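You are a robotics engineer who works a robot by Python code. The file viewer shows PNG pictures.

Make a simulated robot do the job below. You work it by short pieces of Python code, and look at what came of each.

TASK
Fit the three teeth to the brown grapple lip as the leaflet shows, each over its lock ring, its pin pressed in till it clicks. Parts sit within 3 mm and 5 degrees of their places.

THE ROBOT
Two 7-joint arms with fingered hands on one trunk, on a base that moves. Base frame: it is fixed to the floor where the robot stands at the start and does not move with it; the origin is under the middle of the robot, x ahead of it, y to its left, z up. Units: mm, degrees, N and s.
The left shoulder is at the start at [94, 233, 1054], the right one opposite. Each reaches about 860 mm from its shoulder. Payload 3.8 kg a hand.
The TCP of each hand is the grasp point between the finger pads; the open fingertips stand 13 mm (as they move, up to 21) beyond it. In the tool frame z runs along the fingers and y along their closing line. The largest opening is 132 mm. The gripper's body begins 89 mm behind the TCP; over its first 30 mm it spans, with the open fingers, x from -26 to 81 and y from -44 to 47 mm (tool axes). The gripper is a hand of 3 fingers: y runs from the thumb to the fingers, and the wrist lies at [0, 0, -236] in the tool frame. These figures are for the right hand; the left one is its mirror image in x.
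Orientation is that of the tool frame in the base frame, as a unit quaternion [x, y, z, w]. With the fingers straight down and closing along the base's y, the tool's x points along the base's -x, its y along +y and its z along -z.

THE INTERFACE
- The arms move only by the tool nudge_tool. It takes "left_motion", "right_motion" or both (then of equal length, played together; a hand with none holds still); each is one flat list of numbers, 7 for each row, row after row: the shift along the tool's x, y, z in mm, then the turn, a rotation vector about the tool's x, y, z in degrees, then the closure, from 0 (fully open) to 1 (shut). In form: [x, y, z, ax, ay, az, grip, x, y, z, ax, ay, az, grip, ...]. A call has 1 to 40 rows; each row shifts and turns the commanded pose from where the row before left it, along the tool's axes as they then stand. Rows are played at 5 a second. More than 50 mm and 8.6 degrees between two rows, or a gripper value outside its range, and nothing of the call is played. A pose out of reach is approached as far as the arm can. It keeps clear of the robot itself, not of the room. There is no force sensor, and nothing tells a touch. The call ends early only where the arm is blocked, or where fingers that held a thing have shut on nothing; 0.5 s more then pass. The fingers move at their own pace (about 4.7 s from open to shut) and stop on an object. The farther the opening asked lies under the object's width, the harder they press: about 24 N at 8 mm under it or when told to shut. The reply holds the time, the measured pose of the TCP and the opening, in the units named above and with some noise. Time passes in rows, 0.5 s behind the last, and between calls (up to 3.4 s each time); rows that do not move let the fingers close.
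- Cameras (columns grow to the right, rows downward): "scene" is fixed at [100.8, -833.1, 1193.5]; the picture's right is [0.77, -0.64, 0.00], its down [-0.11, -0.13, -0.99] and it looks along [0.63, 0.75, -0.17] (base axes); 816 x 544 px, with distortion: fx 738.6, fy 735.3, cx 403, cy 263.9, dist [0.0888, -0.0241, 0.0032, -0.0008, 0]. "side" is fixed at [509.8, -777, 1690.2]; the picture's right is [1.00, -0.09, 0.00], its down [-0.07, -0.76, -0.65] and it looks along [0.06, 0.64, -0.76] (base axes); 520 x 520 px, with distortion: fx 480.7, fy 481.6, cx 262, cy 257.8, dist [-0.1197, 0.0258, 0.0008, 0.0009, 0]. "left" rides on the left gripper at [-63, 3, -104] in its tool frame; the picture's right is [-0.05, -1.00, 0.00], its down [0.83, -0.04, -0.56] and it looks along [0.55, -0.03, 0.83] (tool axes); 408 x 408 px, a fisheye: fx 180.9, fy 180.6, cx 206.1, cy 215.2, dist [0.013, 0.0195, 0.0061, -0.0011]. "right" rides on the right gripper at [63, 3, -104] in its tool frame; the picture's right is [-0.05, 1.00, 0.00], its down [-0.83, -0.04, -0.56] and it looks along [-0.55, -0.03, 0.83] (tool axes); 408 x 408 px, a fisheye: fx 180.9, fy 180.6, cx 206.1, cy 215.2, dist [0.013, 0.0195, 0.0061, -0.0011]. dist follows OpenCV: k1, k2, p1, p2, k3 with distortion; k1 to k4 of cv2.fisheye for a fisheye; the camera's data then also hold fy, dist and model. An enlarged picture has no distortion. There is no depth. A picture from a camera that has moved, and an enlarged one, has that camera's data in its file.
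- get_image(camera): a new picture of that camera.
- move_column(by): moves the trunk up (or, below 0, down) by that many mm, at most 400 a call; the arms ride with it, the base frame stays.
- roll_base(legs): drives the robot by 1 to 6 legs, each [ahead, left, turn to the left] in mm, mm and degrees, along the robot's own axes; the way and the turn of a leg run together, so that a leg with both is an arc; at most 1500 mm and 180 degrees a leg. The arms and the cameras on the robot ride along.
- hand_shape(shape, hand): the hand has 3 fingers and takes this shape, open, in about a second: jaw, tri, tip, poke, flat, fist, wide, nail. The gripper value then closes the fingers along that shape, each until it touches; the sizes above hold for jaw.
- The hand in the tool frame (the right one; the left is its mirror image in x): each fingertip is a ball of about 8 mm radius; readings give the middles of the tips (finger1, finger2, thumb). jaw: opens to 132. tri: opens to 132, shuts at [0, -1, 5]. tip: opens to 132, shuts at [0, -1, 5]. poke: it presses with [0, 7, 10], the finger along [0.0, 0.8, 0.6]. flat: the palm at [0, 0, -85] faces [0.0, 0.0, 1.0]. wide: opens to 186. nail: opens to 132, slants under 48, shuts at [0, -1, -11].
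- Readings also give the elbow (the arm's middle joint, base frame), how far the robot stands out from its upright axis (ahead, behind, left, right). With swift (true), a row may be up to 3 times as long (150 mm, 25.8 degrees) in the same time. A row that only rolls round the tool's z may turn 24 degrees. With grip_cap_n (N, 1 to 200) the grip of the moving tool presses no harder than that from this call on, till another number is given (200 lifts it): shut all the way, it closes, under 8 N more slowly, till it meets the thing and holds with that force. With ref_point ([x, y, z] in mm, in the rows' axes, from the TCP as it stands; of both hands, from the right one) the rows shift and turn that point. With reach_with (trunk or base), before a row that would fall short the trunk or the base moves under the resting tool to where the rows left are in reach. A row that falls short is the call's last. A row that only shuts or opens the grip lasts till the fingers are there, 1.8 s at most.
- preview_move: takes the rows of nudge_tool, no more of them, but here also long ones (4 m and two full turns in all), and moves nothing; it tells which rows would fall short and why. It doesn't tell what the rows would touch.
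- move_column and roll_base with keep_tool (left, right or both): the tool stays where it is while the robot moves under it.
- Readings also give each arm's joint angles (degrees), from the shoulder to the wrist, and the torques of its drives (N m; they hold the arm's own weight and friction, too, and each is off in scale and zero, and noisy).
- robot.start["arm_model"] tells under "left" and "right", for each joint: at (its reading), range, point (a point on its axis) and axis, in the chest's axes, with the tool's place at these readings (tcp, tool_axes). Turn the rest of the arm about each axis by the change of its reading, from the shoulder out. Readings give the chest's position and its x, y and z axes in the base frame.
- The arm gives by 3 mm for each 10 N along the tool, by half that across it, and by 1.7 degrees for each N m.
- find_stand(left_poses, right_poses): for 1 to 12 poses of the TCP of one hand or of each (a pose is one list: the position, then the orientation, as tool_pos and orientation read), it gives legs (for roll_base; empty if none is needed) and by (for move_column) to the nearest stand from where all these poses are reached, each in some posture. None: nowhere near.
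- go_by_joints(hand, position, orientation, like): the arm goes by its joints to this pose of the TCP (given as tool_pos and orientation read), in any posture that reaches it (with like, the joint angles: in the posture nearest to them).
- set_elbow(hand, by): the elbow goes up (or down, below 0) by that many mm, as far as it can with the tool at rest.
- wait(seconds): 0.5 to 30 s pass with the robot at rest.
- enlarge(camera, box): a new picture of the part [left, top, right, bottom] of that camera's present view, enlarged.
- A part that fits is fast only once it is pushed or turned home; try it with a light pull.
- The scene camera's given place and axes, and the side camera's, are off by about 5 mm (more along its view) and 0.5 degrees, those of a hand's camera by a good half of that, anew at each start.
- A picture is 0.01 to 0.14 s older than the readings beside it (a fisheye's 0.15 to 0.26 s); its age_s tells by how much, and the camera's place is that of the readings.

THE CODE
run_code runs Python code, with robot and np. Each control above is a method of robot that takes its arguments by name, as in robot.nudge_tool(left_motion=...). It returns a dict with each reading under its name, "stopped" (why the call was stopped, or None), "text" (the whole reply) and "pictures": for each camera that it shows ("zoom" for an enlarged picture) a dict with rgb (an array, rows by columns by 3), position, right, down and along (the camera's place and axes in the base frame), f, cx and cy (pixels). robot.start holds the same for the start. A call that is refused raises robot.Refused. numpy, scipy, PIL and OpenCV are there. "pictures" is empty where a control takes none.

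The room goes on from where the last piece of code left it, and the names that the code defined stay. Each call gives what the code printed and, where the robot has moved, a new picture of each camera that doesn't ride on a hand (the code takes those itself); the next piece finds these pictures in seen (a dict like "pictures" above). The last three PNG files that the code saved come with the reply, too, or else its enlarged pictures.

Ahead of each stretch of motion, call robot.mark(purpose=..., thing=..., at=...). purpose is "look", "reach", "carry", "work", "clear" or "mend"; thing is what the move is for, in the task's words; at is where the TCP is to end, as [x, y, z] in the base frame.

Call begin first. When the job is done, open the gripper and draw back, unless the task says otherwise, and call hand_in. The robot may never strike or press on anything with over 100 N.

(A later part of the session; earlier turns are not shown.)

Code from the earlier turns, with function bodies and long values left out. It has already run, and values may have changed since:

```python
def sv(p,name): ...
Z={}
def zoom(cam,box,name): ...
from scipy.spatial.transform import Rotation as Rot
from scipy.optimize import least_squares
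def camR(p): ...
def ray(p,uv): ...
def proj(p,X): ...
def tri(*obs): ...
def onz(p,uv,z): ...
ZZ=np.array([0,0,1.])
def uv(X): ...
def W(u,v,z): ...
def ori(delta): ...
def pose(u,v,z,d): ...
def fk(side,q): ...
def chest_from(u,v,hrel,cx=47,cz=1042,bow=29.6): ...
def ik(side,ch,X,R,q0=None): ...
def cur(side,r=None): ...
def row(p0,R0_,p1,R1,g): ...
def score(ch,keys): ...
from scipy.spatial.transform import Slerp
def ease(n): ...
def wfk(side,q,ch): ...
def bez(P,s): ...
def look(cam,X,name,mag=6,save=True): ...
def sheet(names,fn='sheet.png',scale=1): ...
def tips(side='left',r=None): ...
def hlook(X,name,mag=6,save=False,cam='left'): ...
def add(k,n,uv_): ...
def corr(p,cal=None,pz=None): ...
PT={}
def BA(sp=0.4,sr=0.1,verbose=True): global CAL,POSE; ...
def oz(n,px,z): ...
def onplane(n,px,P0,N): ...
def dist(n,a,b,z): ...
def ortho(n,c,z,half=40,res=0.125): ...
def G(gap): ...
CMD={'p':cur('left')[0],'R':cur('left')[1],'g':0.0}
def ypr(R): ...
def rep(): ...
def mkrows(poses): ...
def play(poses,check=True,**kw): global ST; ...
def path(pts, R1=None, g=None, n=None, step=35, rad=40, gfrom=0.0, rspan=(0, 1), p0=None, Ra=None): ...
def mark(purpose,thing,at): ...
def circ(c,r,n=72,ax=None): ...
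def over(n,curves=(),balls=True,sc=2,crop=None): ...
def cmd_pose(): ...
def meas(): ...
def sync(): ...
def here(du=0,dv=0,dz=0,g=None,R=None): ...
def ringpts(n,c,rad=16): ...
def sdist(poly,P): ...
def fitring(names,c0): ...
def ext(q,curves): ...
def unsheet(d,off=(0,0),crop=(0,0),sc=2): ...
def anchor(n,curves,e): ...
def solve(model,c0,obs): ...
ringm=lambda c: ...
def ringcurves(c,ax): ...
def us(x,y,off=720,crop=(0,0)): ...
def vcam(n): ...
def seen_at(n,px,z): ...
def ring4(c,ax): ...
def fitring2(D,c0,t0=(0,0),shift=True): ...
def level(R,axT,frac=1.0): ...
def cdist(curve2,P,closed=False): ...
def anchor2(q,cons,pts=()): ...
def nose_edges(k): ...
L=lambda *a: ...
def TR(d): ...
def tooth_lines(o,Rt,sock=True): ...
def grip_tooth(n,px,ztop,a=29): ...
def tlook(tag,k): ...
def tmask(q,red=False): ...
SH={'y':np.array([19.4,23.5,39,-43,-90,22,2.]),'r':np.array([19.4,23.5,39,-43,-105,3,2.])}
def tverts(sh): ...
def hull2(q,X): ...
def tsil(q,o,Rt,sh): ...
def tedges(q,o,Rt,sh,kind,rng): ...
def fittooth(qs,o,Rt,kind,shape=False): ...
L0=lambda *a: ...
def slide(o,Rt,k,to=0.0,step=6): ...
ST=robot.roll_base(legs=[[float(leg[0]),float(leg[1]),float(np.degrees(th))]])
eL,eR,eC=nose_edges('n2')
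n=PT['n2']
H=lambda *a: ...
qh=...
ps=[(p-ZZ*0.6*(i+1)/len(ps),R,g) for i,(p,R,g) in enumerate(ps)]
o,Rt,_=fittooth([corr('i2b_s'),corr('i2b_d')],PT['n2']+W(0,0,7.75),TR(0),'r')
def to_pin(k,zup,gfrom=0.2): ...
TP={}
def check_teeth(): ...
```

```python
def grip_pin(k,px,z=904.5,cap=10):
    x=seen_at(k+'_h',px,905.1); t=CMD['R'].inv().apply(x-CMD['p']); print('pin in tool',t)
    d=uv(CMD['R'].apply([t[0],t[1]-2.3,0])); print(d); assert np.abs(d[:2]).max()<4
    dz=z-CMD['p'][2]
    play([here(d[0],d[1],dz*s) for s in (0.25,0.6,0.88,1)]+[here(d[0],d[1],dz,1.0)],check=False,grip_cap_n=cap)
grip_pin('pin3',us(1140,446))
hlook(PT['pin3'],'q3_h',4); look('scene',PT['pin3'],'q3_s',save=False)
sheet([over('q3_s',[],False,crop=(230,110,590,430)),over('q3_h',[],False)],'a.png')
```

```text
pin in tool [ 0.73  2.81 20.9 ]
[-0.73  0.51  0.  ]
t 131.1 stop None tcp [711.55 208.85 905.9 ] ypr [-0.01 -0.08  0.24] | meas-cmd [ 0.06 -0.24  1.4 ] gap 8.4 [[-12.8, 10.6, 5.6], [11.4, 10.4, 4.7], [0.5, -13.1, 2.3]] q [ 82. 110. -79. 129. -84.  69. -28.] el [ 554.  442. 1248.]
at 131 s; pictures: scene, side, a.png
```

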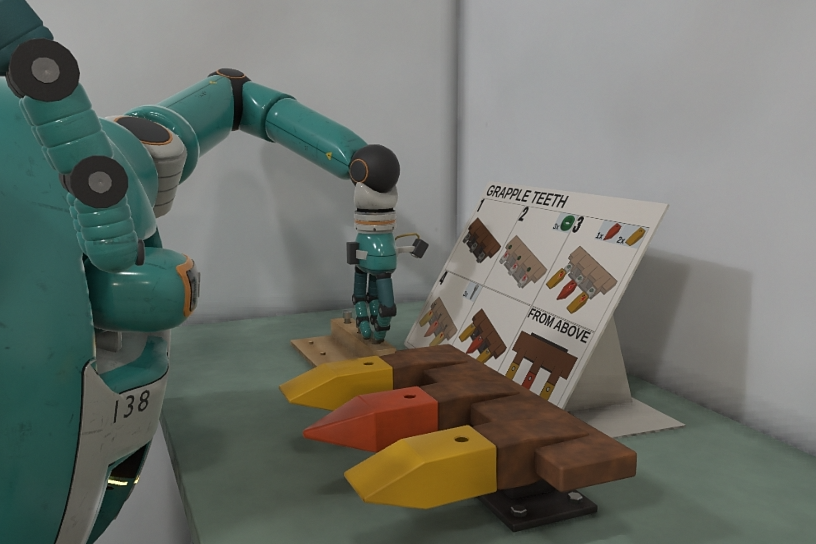

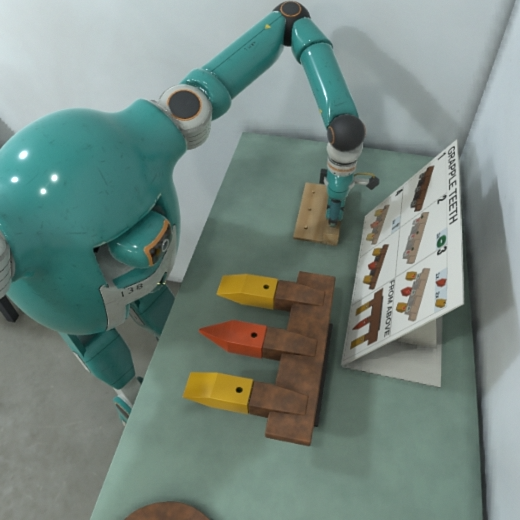

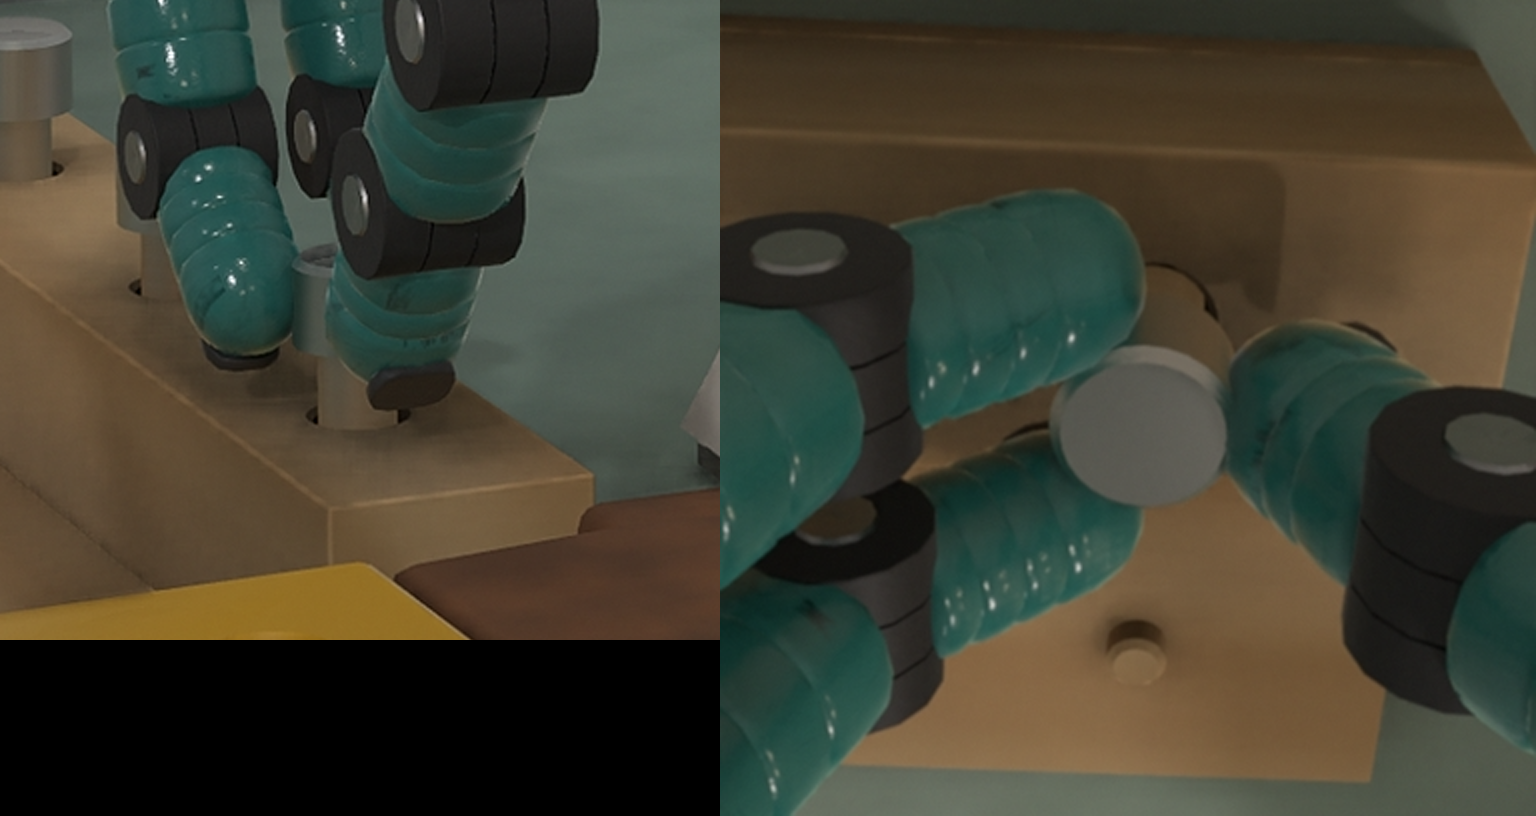

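```python
mark('carry','pin',(605,-46,995))
play([here(0,0,z) for z in (4,12,23,36,50,62)],check=False)
c=CMD['p']-22*ZZ
look('scene',c,'u3_s',save=False); look('side',c,'u3_d',save=False); hlook(c,'u3_h',4)
sheet([over('u3_s',[],False,crop=(290,90,530,460)),over('u3_d',[],False,crop=(190,130,340,400)),over('u3_h',[],False,crop=(30,0,380,408))],'a.png')
```

```text
t 132.8 stop None tcp [712.14 209.65 966.9 ] ypr [-0.01 -0.08  0.24] | meas-cmd [0.64 0.57 0.4 ] gap 8.0 [[-12.0, 9.7, 5.0], [12.4, 9.5, 5.3], [-0.3, -11.6, 2.9]] q [ 87. 114. -72. 128. -76.  78. -30.] el [ 538.  449. 1256.]
at 133 s; pictures: scene, side, a.png
```

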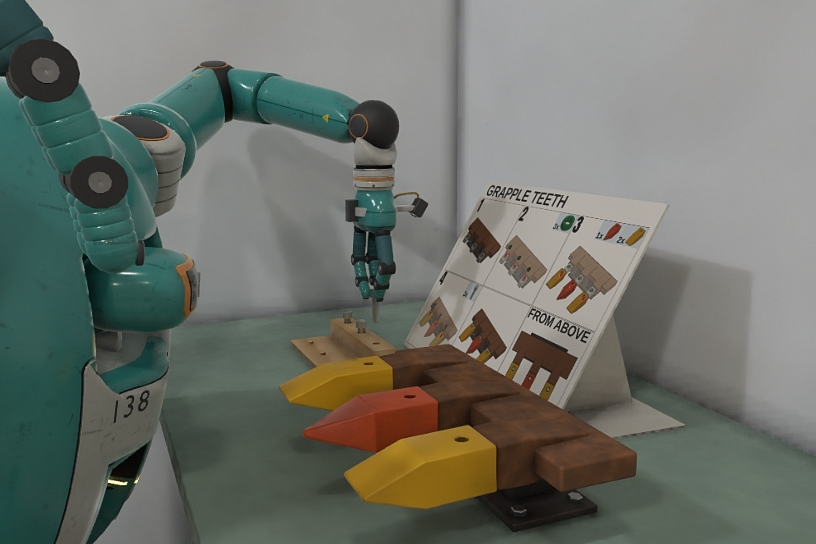

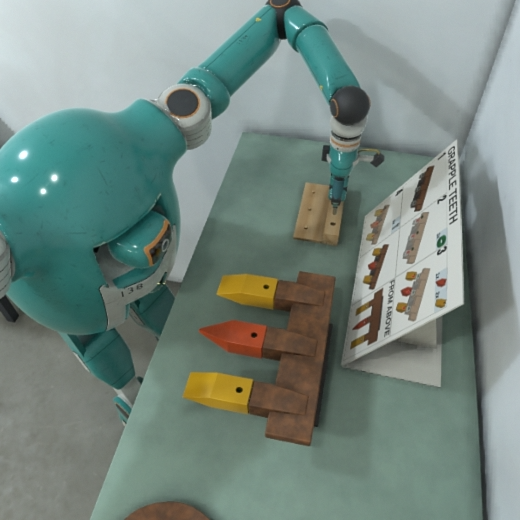

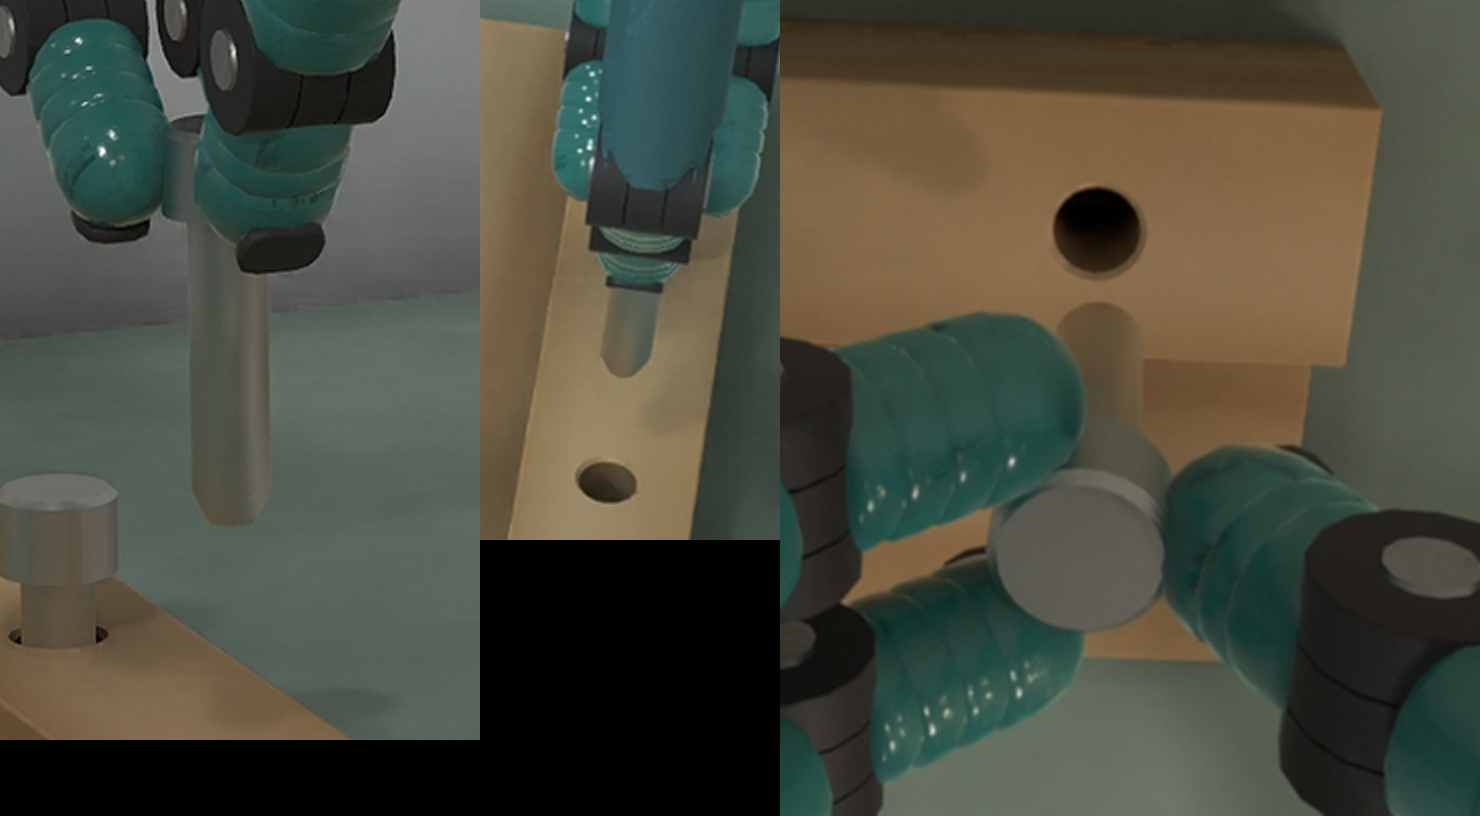

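```python
tip,e=tri((corr('u3_s'),us(231,521,0,(290,90))),(corr('u3_d'),us(625,368,480,(190,130)))); print(uv(tip),e)
qh=anchor2(corr('u3_h'),[],[(PT['blockC'],us(1380,108,780,(30,0))),(PT['blockB'],us(1345,365,780,(30,0)))])
top,e=tri((corr('u3_s'),us(226,127,0,(290,90))),(qh,us(1080,557,780,(30,0)))); print(uv(top),e,np.linalg.norm(top-tip))
ax=(top-tip)/np.linalg.norm(top-tip); print(uv(ax)*57.3)
print(proj(qh,tip+4*ax),us(1100,340,780,(30,0)))
PTIP=CMD['R'].inv().apply(tip-CMD['p']); PAX=CMD['R'].inv().apply(ax); print(PTIP)
def pin_over(k,Rn,off):
    o,Rt=TP[k]; tg=uv(o+7*ZZ-Rn.apply(PTIP)-off); print(tg)
    return tg
def pin_look(k,tag,c=None):
    c=TP[k][0]+25*ZZ if c is None else c
    look('scene',c,tag+'_s',save=False); look('side',c,tag+'_d',save=False); hlook(c,tag+'_h',3.6)
    cv=[circ(TP[k][0],6.2,24)]
    sheet([over(tag+'_s',cv,False,crop=(280,50,540,480)),over(tag+'_d',cv,False,crop=(170,110,350,420)),over(tag+'_h',[],False,crop=(40,0,370,408))],'a.png')
Rn=level(ori(0),PAX); tg=pin_over('n1',Rn,W(0,1.5,0))
play(path([(690,130,1018),(tg[0],tg[1],1025),tg],Rn,step=24,rad=40))
pin_look('n1','w1')
```

```text
[712.66 213.29 916.55] [0.06, 0.06]
cam shift [ 0.56 -0.4  -0.32] res [ 0.04  0.09  0.   -0.18]
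[712.48 212.79 966.8 ] [0.08, 0.08] 50.24654817193564
[-0.2  -0.57 57.3 ]
[[182.17 168.76]] (189.75, 169.75)
[-1.16  4.2  49.95]
[ 604.13  -47.86 1001.05]
t 135.8 stop None tcp [ 605.69  -47.93 1000.6 ] ypr [-0.12  0.16 -0.49] | meas-cmd [ 1.56 -0.07 -0.45] gap 8.0 [[-12.0, 9.7, 5.0], [12.4, 9.5, 5.3], [-0.3, -11.6, 2.9]] q [110.  65. -73. 130. -74.  87.  24.] el [ 698.  241. 1245.]
at 136 s; pictures: scene, side, a.png
```

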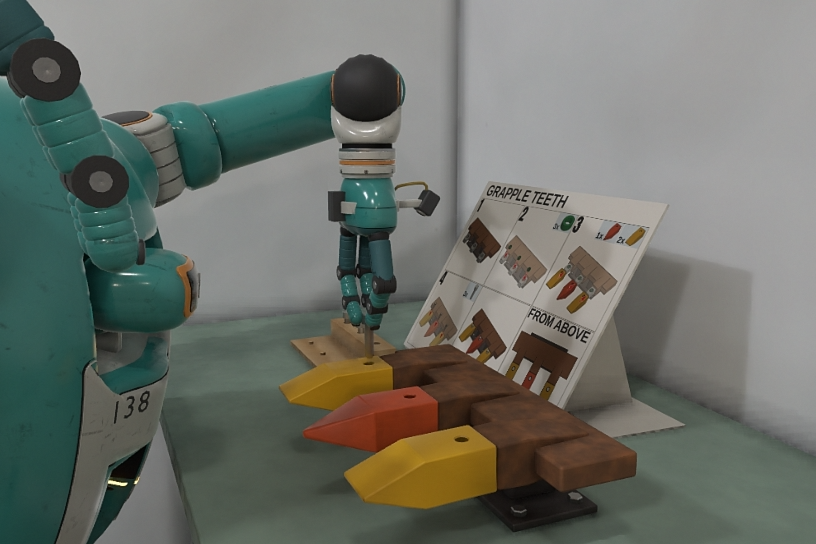

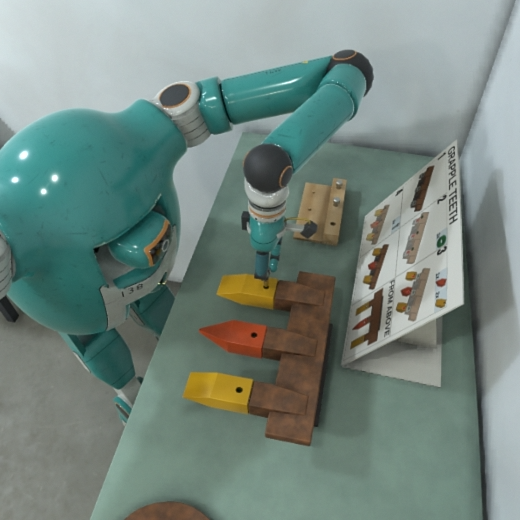

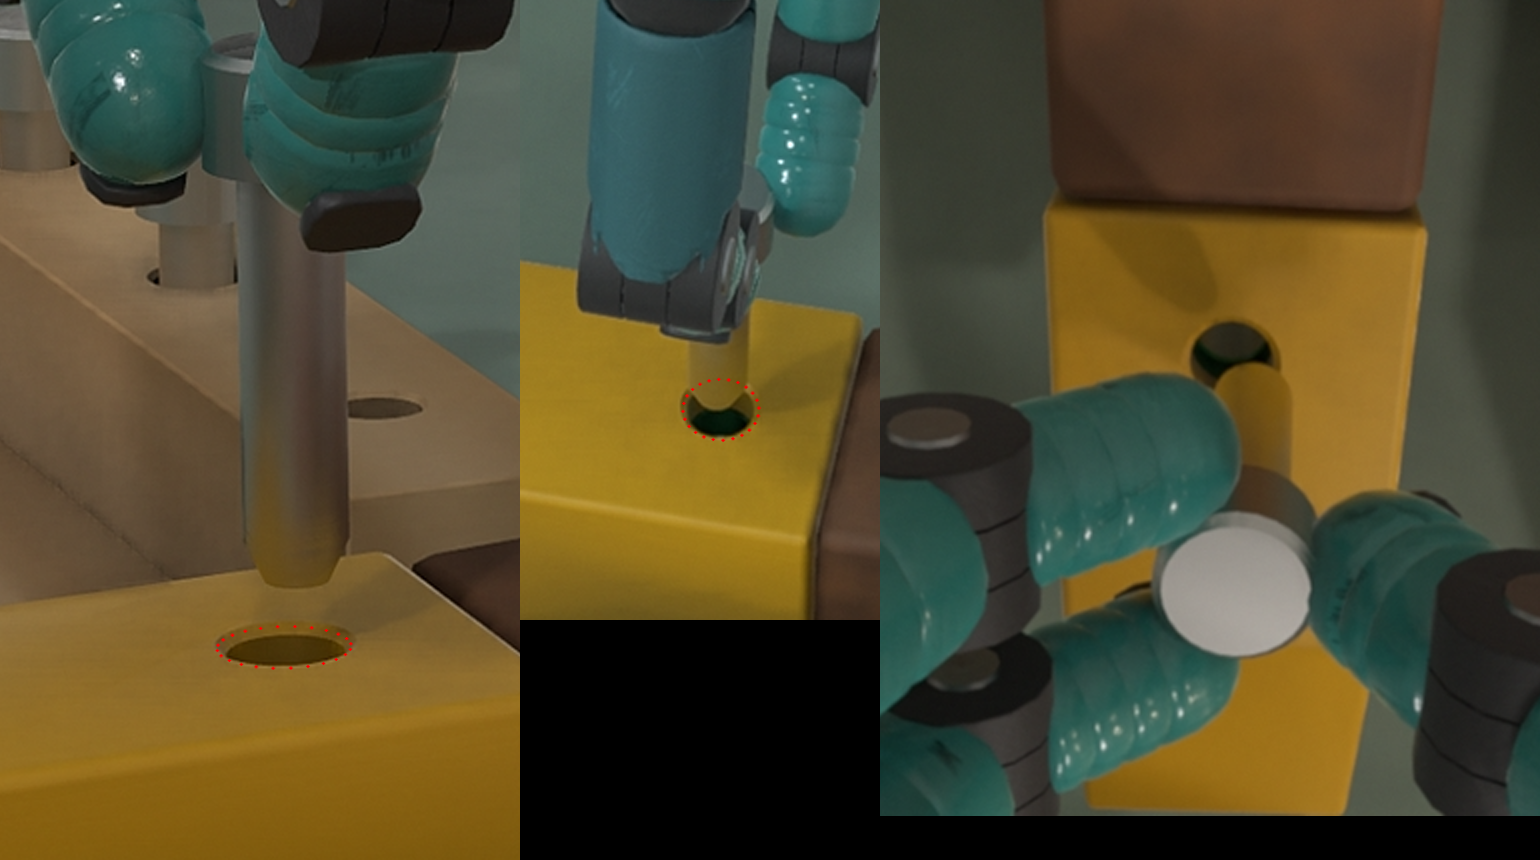

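```python
def pin_meas(k,tag,s_tip,s_top,d_tip,h_hole,h_end,h_top):
    S=lambda p:us(*p,0,(280,50)); D=lambda p:us(*p,520,(170,110)); Hh=lambda p:us(*p,880,(40,0))
    qs,qd=corr(tag+'_s'),corr(tag+'_d'); qh=anchor2(corr(tag+'_h'),[],[(TP[k][0],Hh(h_hole))])
    def f(x):
        tip=x[:3]; a=np.array([x[3],x[4],57.3]); a/=np.linalg.norm(a)
        r=[proj(qs,tip)[0]-S(s_tip),(proj(qs,tip+50.2*a)[0]-S(s_top))*[1,0.3],proj(qh,tip+4*a)[0]-Hh(h_end),proj(qh,tip+50.2*a)[0]-Hh(h_top)]
        r[2]=r[2]*[1,0.4]; r[3]=r[3]*[1,0.4]
        if d_tip: r.append(proj(qd,tip)[0]-D(d_tip))
        return np.concatenate(r)
    s=least_squares(f,np.r_[TP[k][0]+7*ZZ,0,0]); a=np.array([s.x[3],s.x[4],57.3]); a/=np.linalg.norm(a)
    print('tip-hole',uv(s.x[:3]-TP[k][0]),'lean',uv(a)[:2]*57.3,'res',s.fun); return s.x[:3],a
tip,ax=pin_meas('n1','w1',(297,578),(290,50),(717,398),(1234,357),(1255,398),(1236,592))
```

```text
cam shift [-0.94  1.64  0.37] res [-0.19  0.11]
tip-hole [ 0.15 -3.12  7.5 ] lean [0.98 2.65] res [-0.52 -0.01 -0.89 -1.16  0.81 -1.26  0.39 -2.26  0.37 -0.72]
at 136 s; pictures: none, as the robot has not moved
```

```python
def feed(k,tip,ax,depth):
    o=(TP[k][0]*0.6+(PT[k]+7.75*ZZ)*0.4); w=np.cross(ax,ZZ); dR=Rot.from_rotvec(w); h=(tip-o)[2]; Ra=CMD['R']; p0=CMD['p']
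    base=o+dR.apply(p0-tip); e=base+h*ZZ-p0; ps=[]
    zs=[h-1.5,h-3.5,0.5]+list(np.linspace(0.5,-depth,int(np.ceil(depth/5))+1)[1:])
    for i,z in enumerate(zs):
        f=min(1,(i+1)/2); ps.append((p0+e*f+(z-h)*ZZ,Rot.from_rotvec(w*f)*Ra,CMD['g']))
    return ps
ps=feed('n1',tip,ax,20); mark('work','pin',uv(ps[-1][0])-[0,0,14]); print(ST['left_joint torques']); play(ps); print(ST['left_joint torques'])
pin_look('n1','w1b')
```

```text
[11.21, 5.2, 5.51, -1.19, 0.01, -0.19, 0.04]
t 137.7 stop None tcp [602.21 -46.49 975.7 ] ypr [-0.15 -0.97  2.  ] | meas-cmd [-0.97  0.43  2.26] gap 8.6 [[-12.1, 9.6, 4.1], [12.4, 9.5, 5.3], [-0.3, -11.6, 2.9]] q [109.  62. -75. 130. -78.  87.  26.] el [ 704.  224. 1233.]
[10.18, 4.62, 4.4, -0.59, -0.04, -0.24, 0.05]
at 138 s; pictures: scene, side, a.png
```

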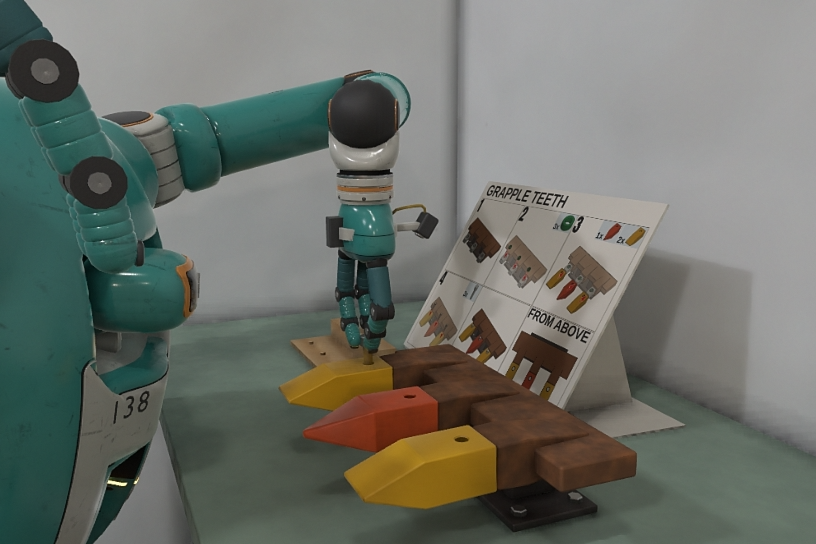

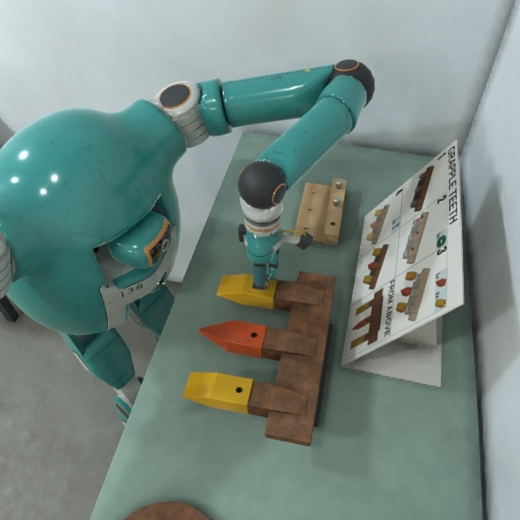

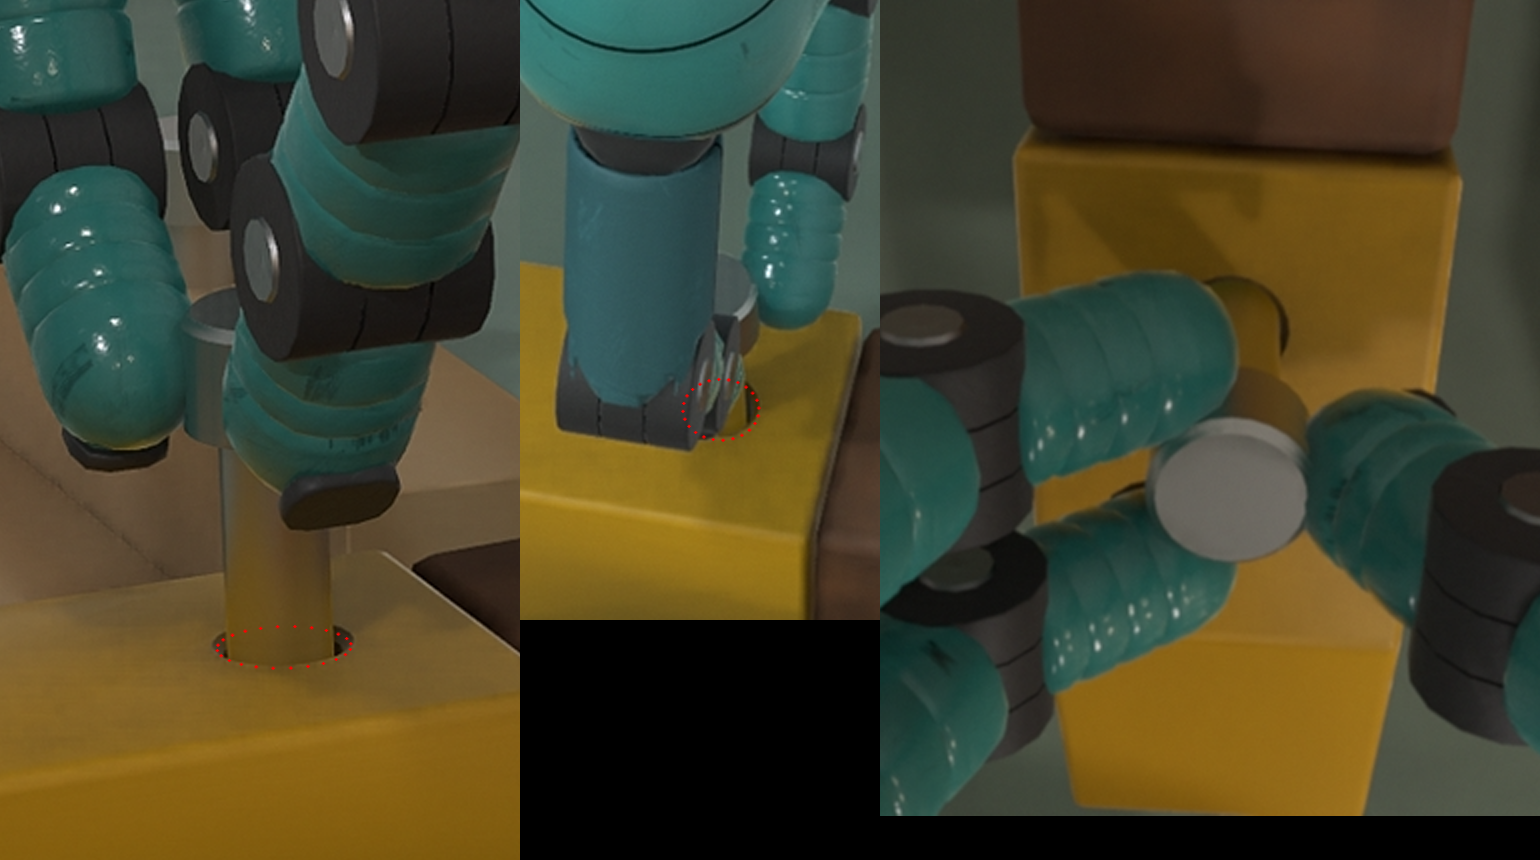

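```python
play([here(0.4,0,-4),here(0.6,0,-9),here(0.6,0,-13),here(0.6,0,-15)],check=False); print(ST['left_joint torques'])
pin_look('n1','w1c')
```

```text
t 138.8 stop None tcp [603.88 -48.17 963.8 ] ypr [-0.15 -0.99  1.89] | meas-cmd [ 0.1  -1.25  5.36] gap 10.1 [[-12.1, 9.6, 4.1], [12.3, 9.2, 3.4], [-0.3, -11.6, 2.9]] q [107.  62. -76. 131. -80.  86.  26.] el [ 705.  224. 1224.]
[7.71, 4.07, 2.36, 0.1, 0.03, -0.43, 0.09]
at 139 s; pictures: scene, side, a.png
```

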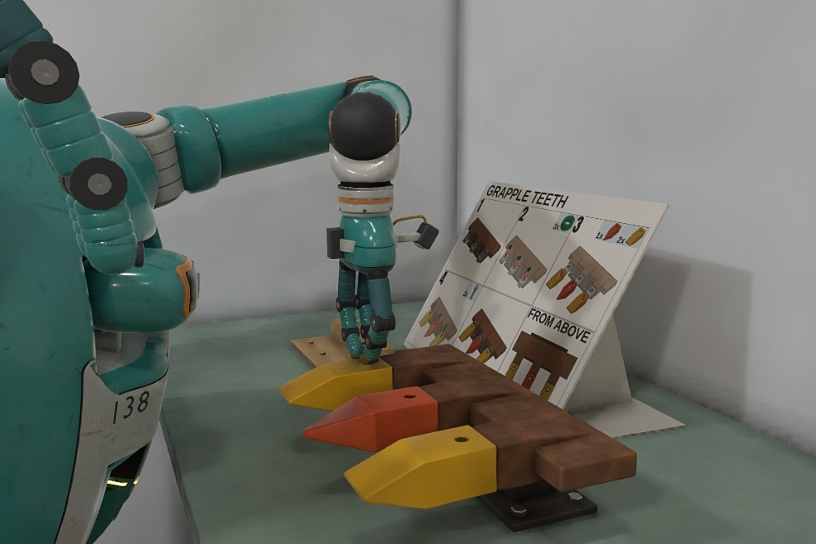

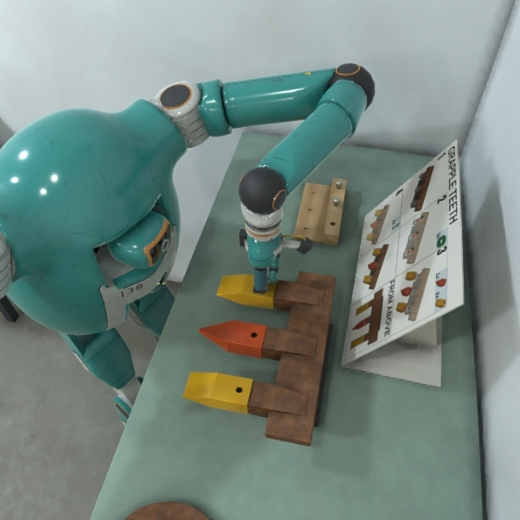

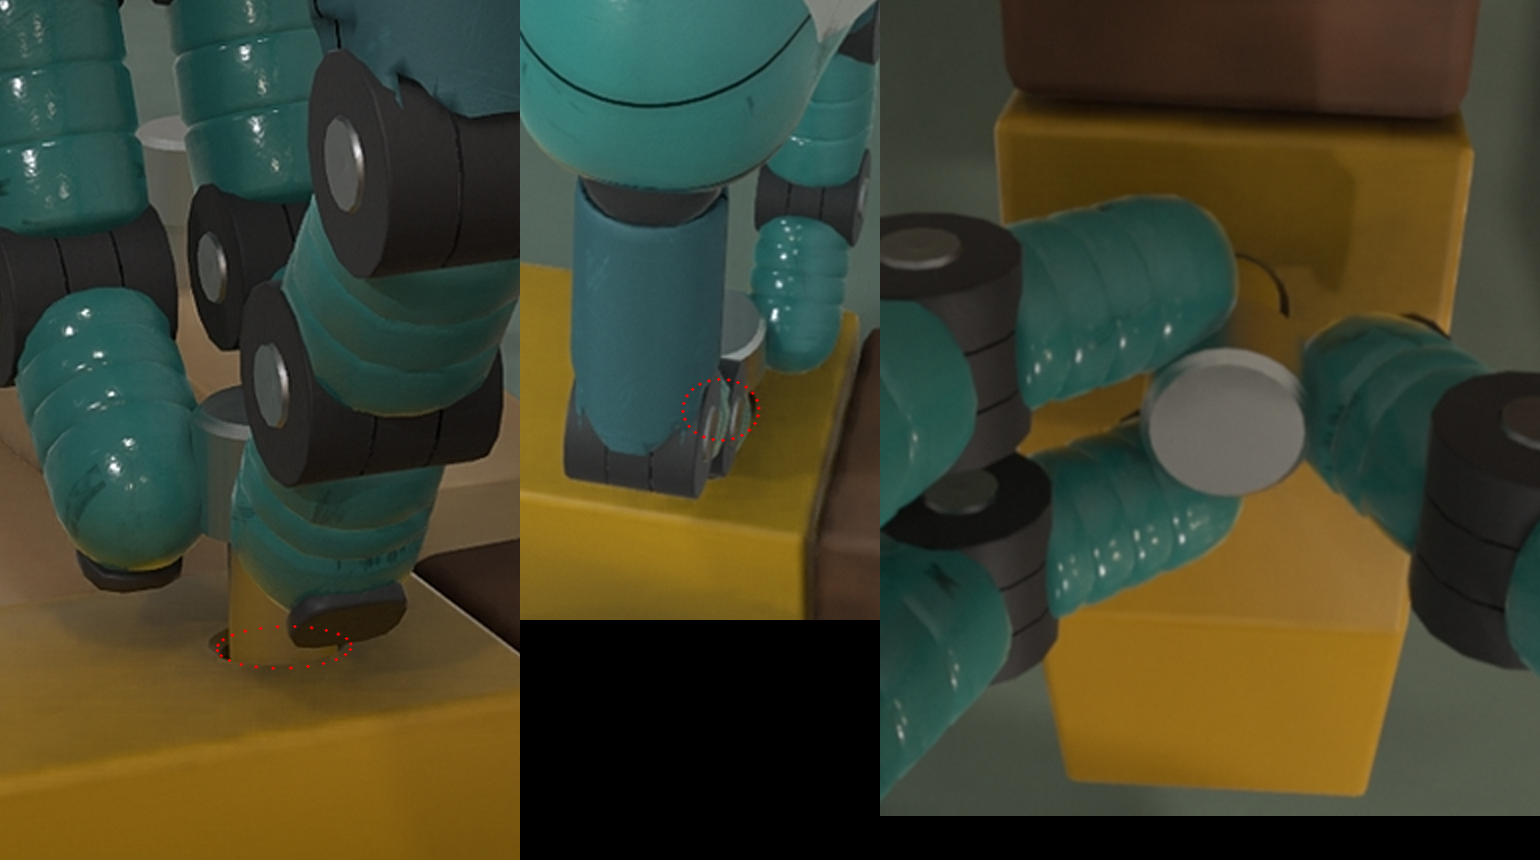

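```python
def check_tooth(k):
    kind='r' if k=='n2' else 'y'
    look('scene',PT[k]+W(-35,0,-10),'k_s',4 if k=='n3' else 4.5,save=False); look('side',PT[k]+W(-35,0,-10),'k_d',save=False)
    o,Rt,_=fittooth([corr('k_s'),corr('k_d')],PT[k]+W(0,0,7.75),TR(0),kind); print(k,uv(o-PT[k])); TP[k]=(o,Rt)
check_tooth('n1')
def force(ref,r=None):
    r=r or ST; ch=(np.array(r['chest position']),np.array(r['chest axes']).T); q=np.array(r['left_joint angles'],float)
    J=np.array([(wfk('left',q+e*0.1,ch)[0]-wfk('left',q-e*0.1,ch)[0])/np.radians(0.2)/1000 for e in np.eye(7)])
    w=np.array([1,1,1.5,2,4,4,4]); F=np.linalg.lstsq(J*w[:,None],(np.array(r['left_joint torques'])-ref['left_joint torques'])*w,rcond=None)[0]; return uv(F)
REF=Z['w1_h']['ST']; print(force(REF,Z['w1b_h']['ST']),force(REF))
sheet(['k_s','k_d'],'a.png')
```

```text
tooth [604.45 -43.08 944.57] ypr [-0.17 -1.67  1.04] med 0.065 [89, 129] 
n1 [-0.77 -0.69  8.1 ]
[-0.19 -0.01 -4.28] [ -0.79  -0.2  -12.27]
at 139 s; pictures: a.png
```

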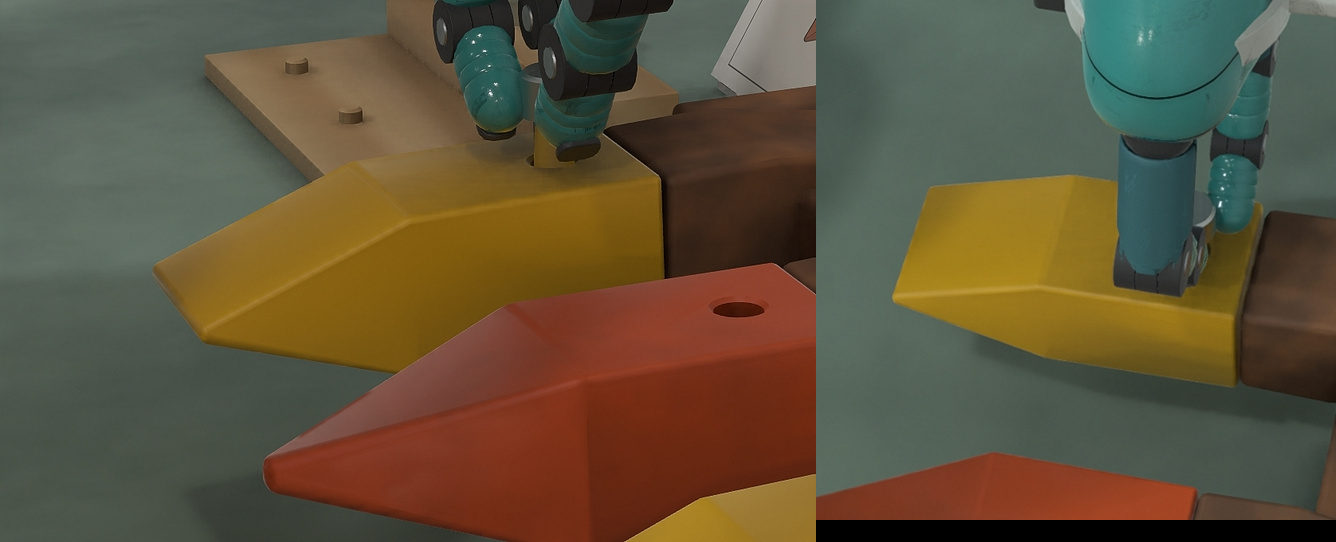

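```python
def press_pose(k,ztcp,off):
    return W(*(uv(PT[k])*[1,1,0]+[0,5.0,ztcp]))-off
OFFP=W(0.8,1.5,0)
pp=press_pose('n1',984,OFFP); print(uv(pp)); g=G(22); p0=CMD['p']; Ra=CMD['R']
mark('work','pin',uv(pp)-[0,0,20])
sl=Slerp([0,1],Rot.concatenate([Ra,ori(0)]))
play([here(0,0,3.5,g),here(0,0,4.5,g),here(0,0,8,g),(p0+(pp-p0)*[.4,.4,.7],sl(0.5),g),(pp,ori(0),g),(pp,ori(0),1.0)],check=False,grip_cap_n=200)
REF=ST
pin_look('n1','w1d')
```

```text
[604.42 -38.89 984.  ]
t 141.4 stop None tcp [604.07 -36.91 985.1 ] ypr [-0.01 -0.02 -0.11] | meas-cmd [-0.35  1.97  1.1 ] gap 0.1 [[-11.9, 3.7, 4.1], [11.9, 3.1, 3.6], [0.1, -3.1, 2.0]] q [109.  66. -74. 132. -76.  85.  24.] el [ 700.  244. 1238.]
at 141 s; pictures: scene, side, a.png
```

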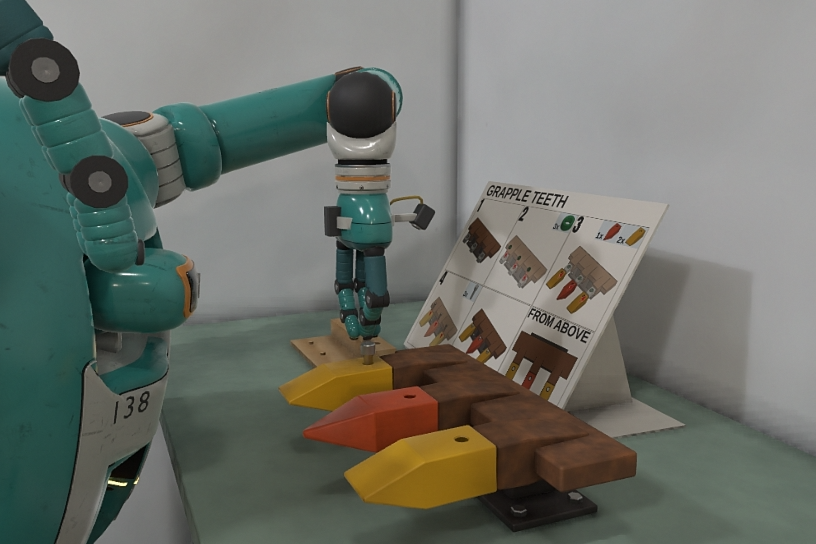

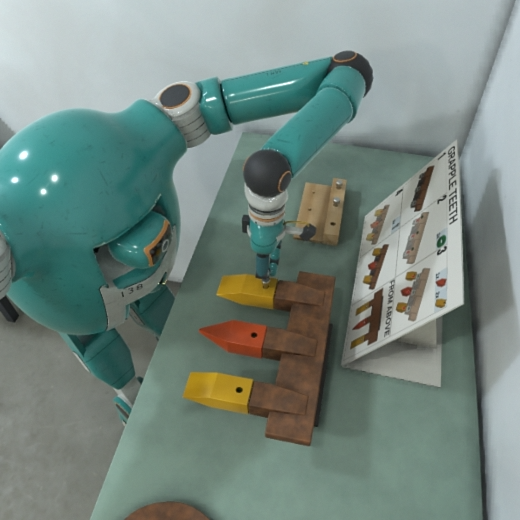

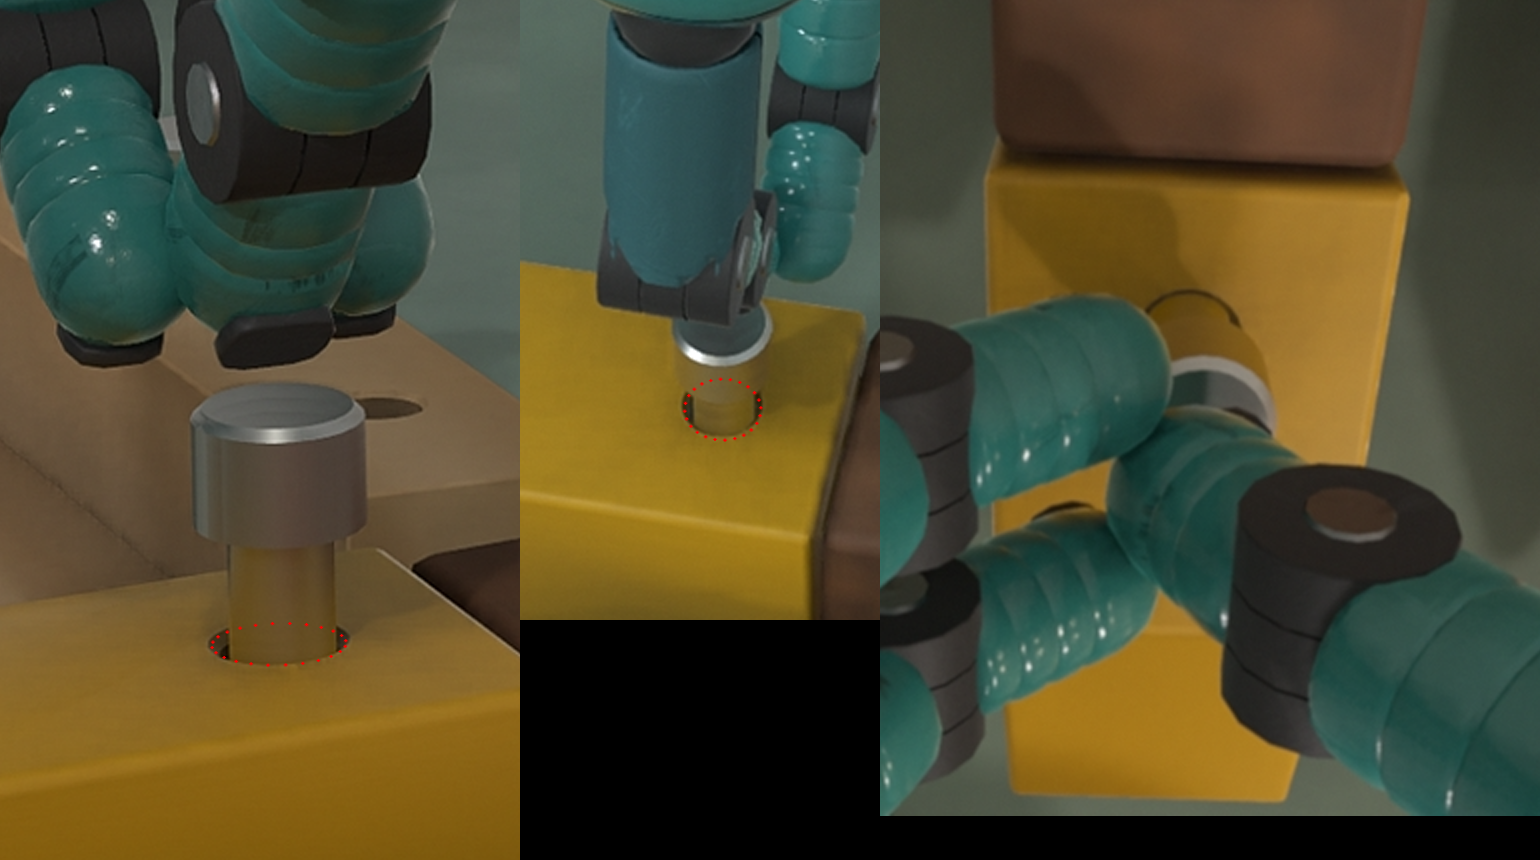

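```python
play([here(0.2,-0.3,-z) for z in (3,7,11,15,18.5,21.5)],check=False); print(force(REF))
pin_look('n1','w1e')
```

```text
t 143.0 stop None tcp [605.23 -40.01 968.5 ] ypr [-0.23 -0.28 -0.31] | meas-cmd [ 0.61 -0.82  6.  ] gap 0.1 [[-11.9, 3.7, 4.1], [11.9, 3.1, 3.6], [-0.5, 0.7, -0.2]] q [107.  66. -76. 133. -79.  84.  25.] el [ 702.  243. 1229.]
[ -1.51  -1.   -12.31]
at 143 s; pictures: scene, side, a.png
```

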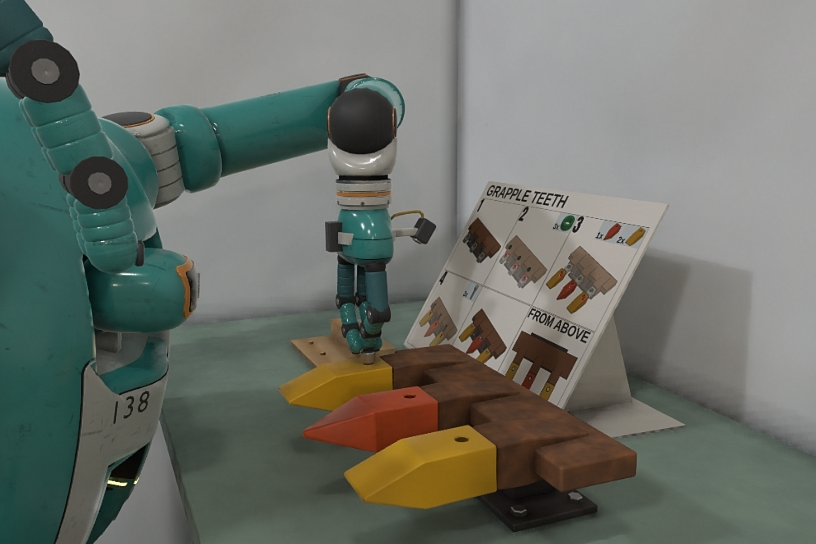

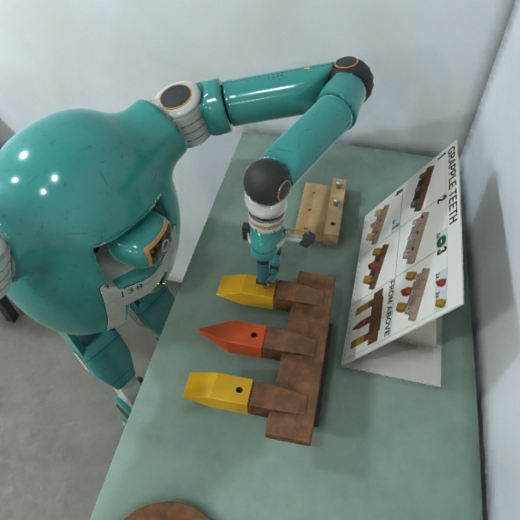

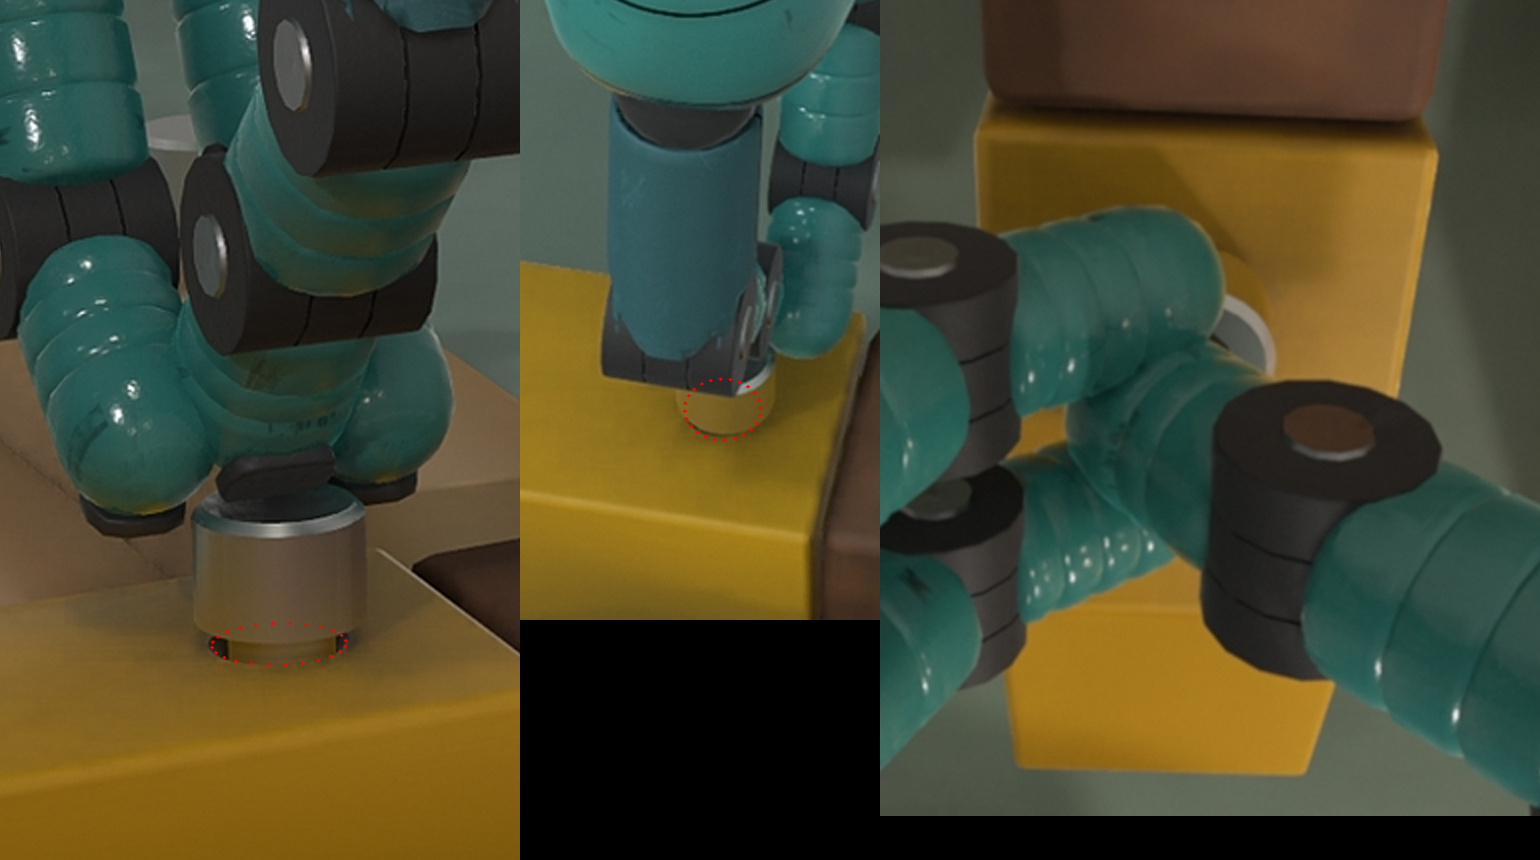

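```python
play([here(0,-1,-3),here(0,-2.2,-6),here(0,-3.2,-8.5)],check=False); print(force(REF))
pin_look('n1','w1f')
```

```text
t 143.9 stop None tcp [604.82 -41.39 967.2 ] ypr [-0.12 -0.5  -0.27] | meas-cmd [ 0.2  1.  13.2] gap 0.1 [[-12.5, 4.1, 4.4], [11.9, 3.1, 3.6], [-0.5, 0.7, -0.2]] q [107.  65. -76. 132. -80.  84.  25.] el [ 704.  240. 1226.]
[ -2.07  -5.83 -27.73]
at 144 s; pictures: scene, side, a.png
```

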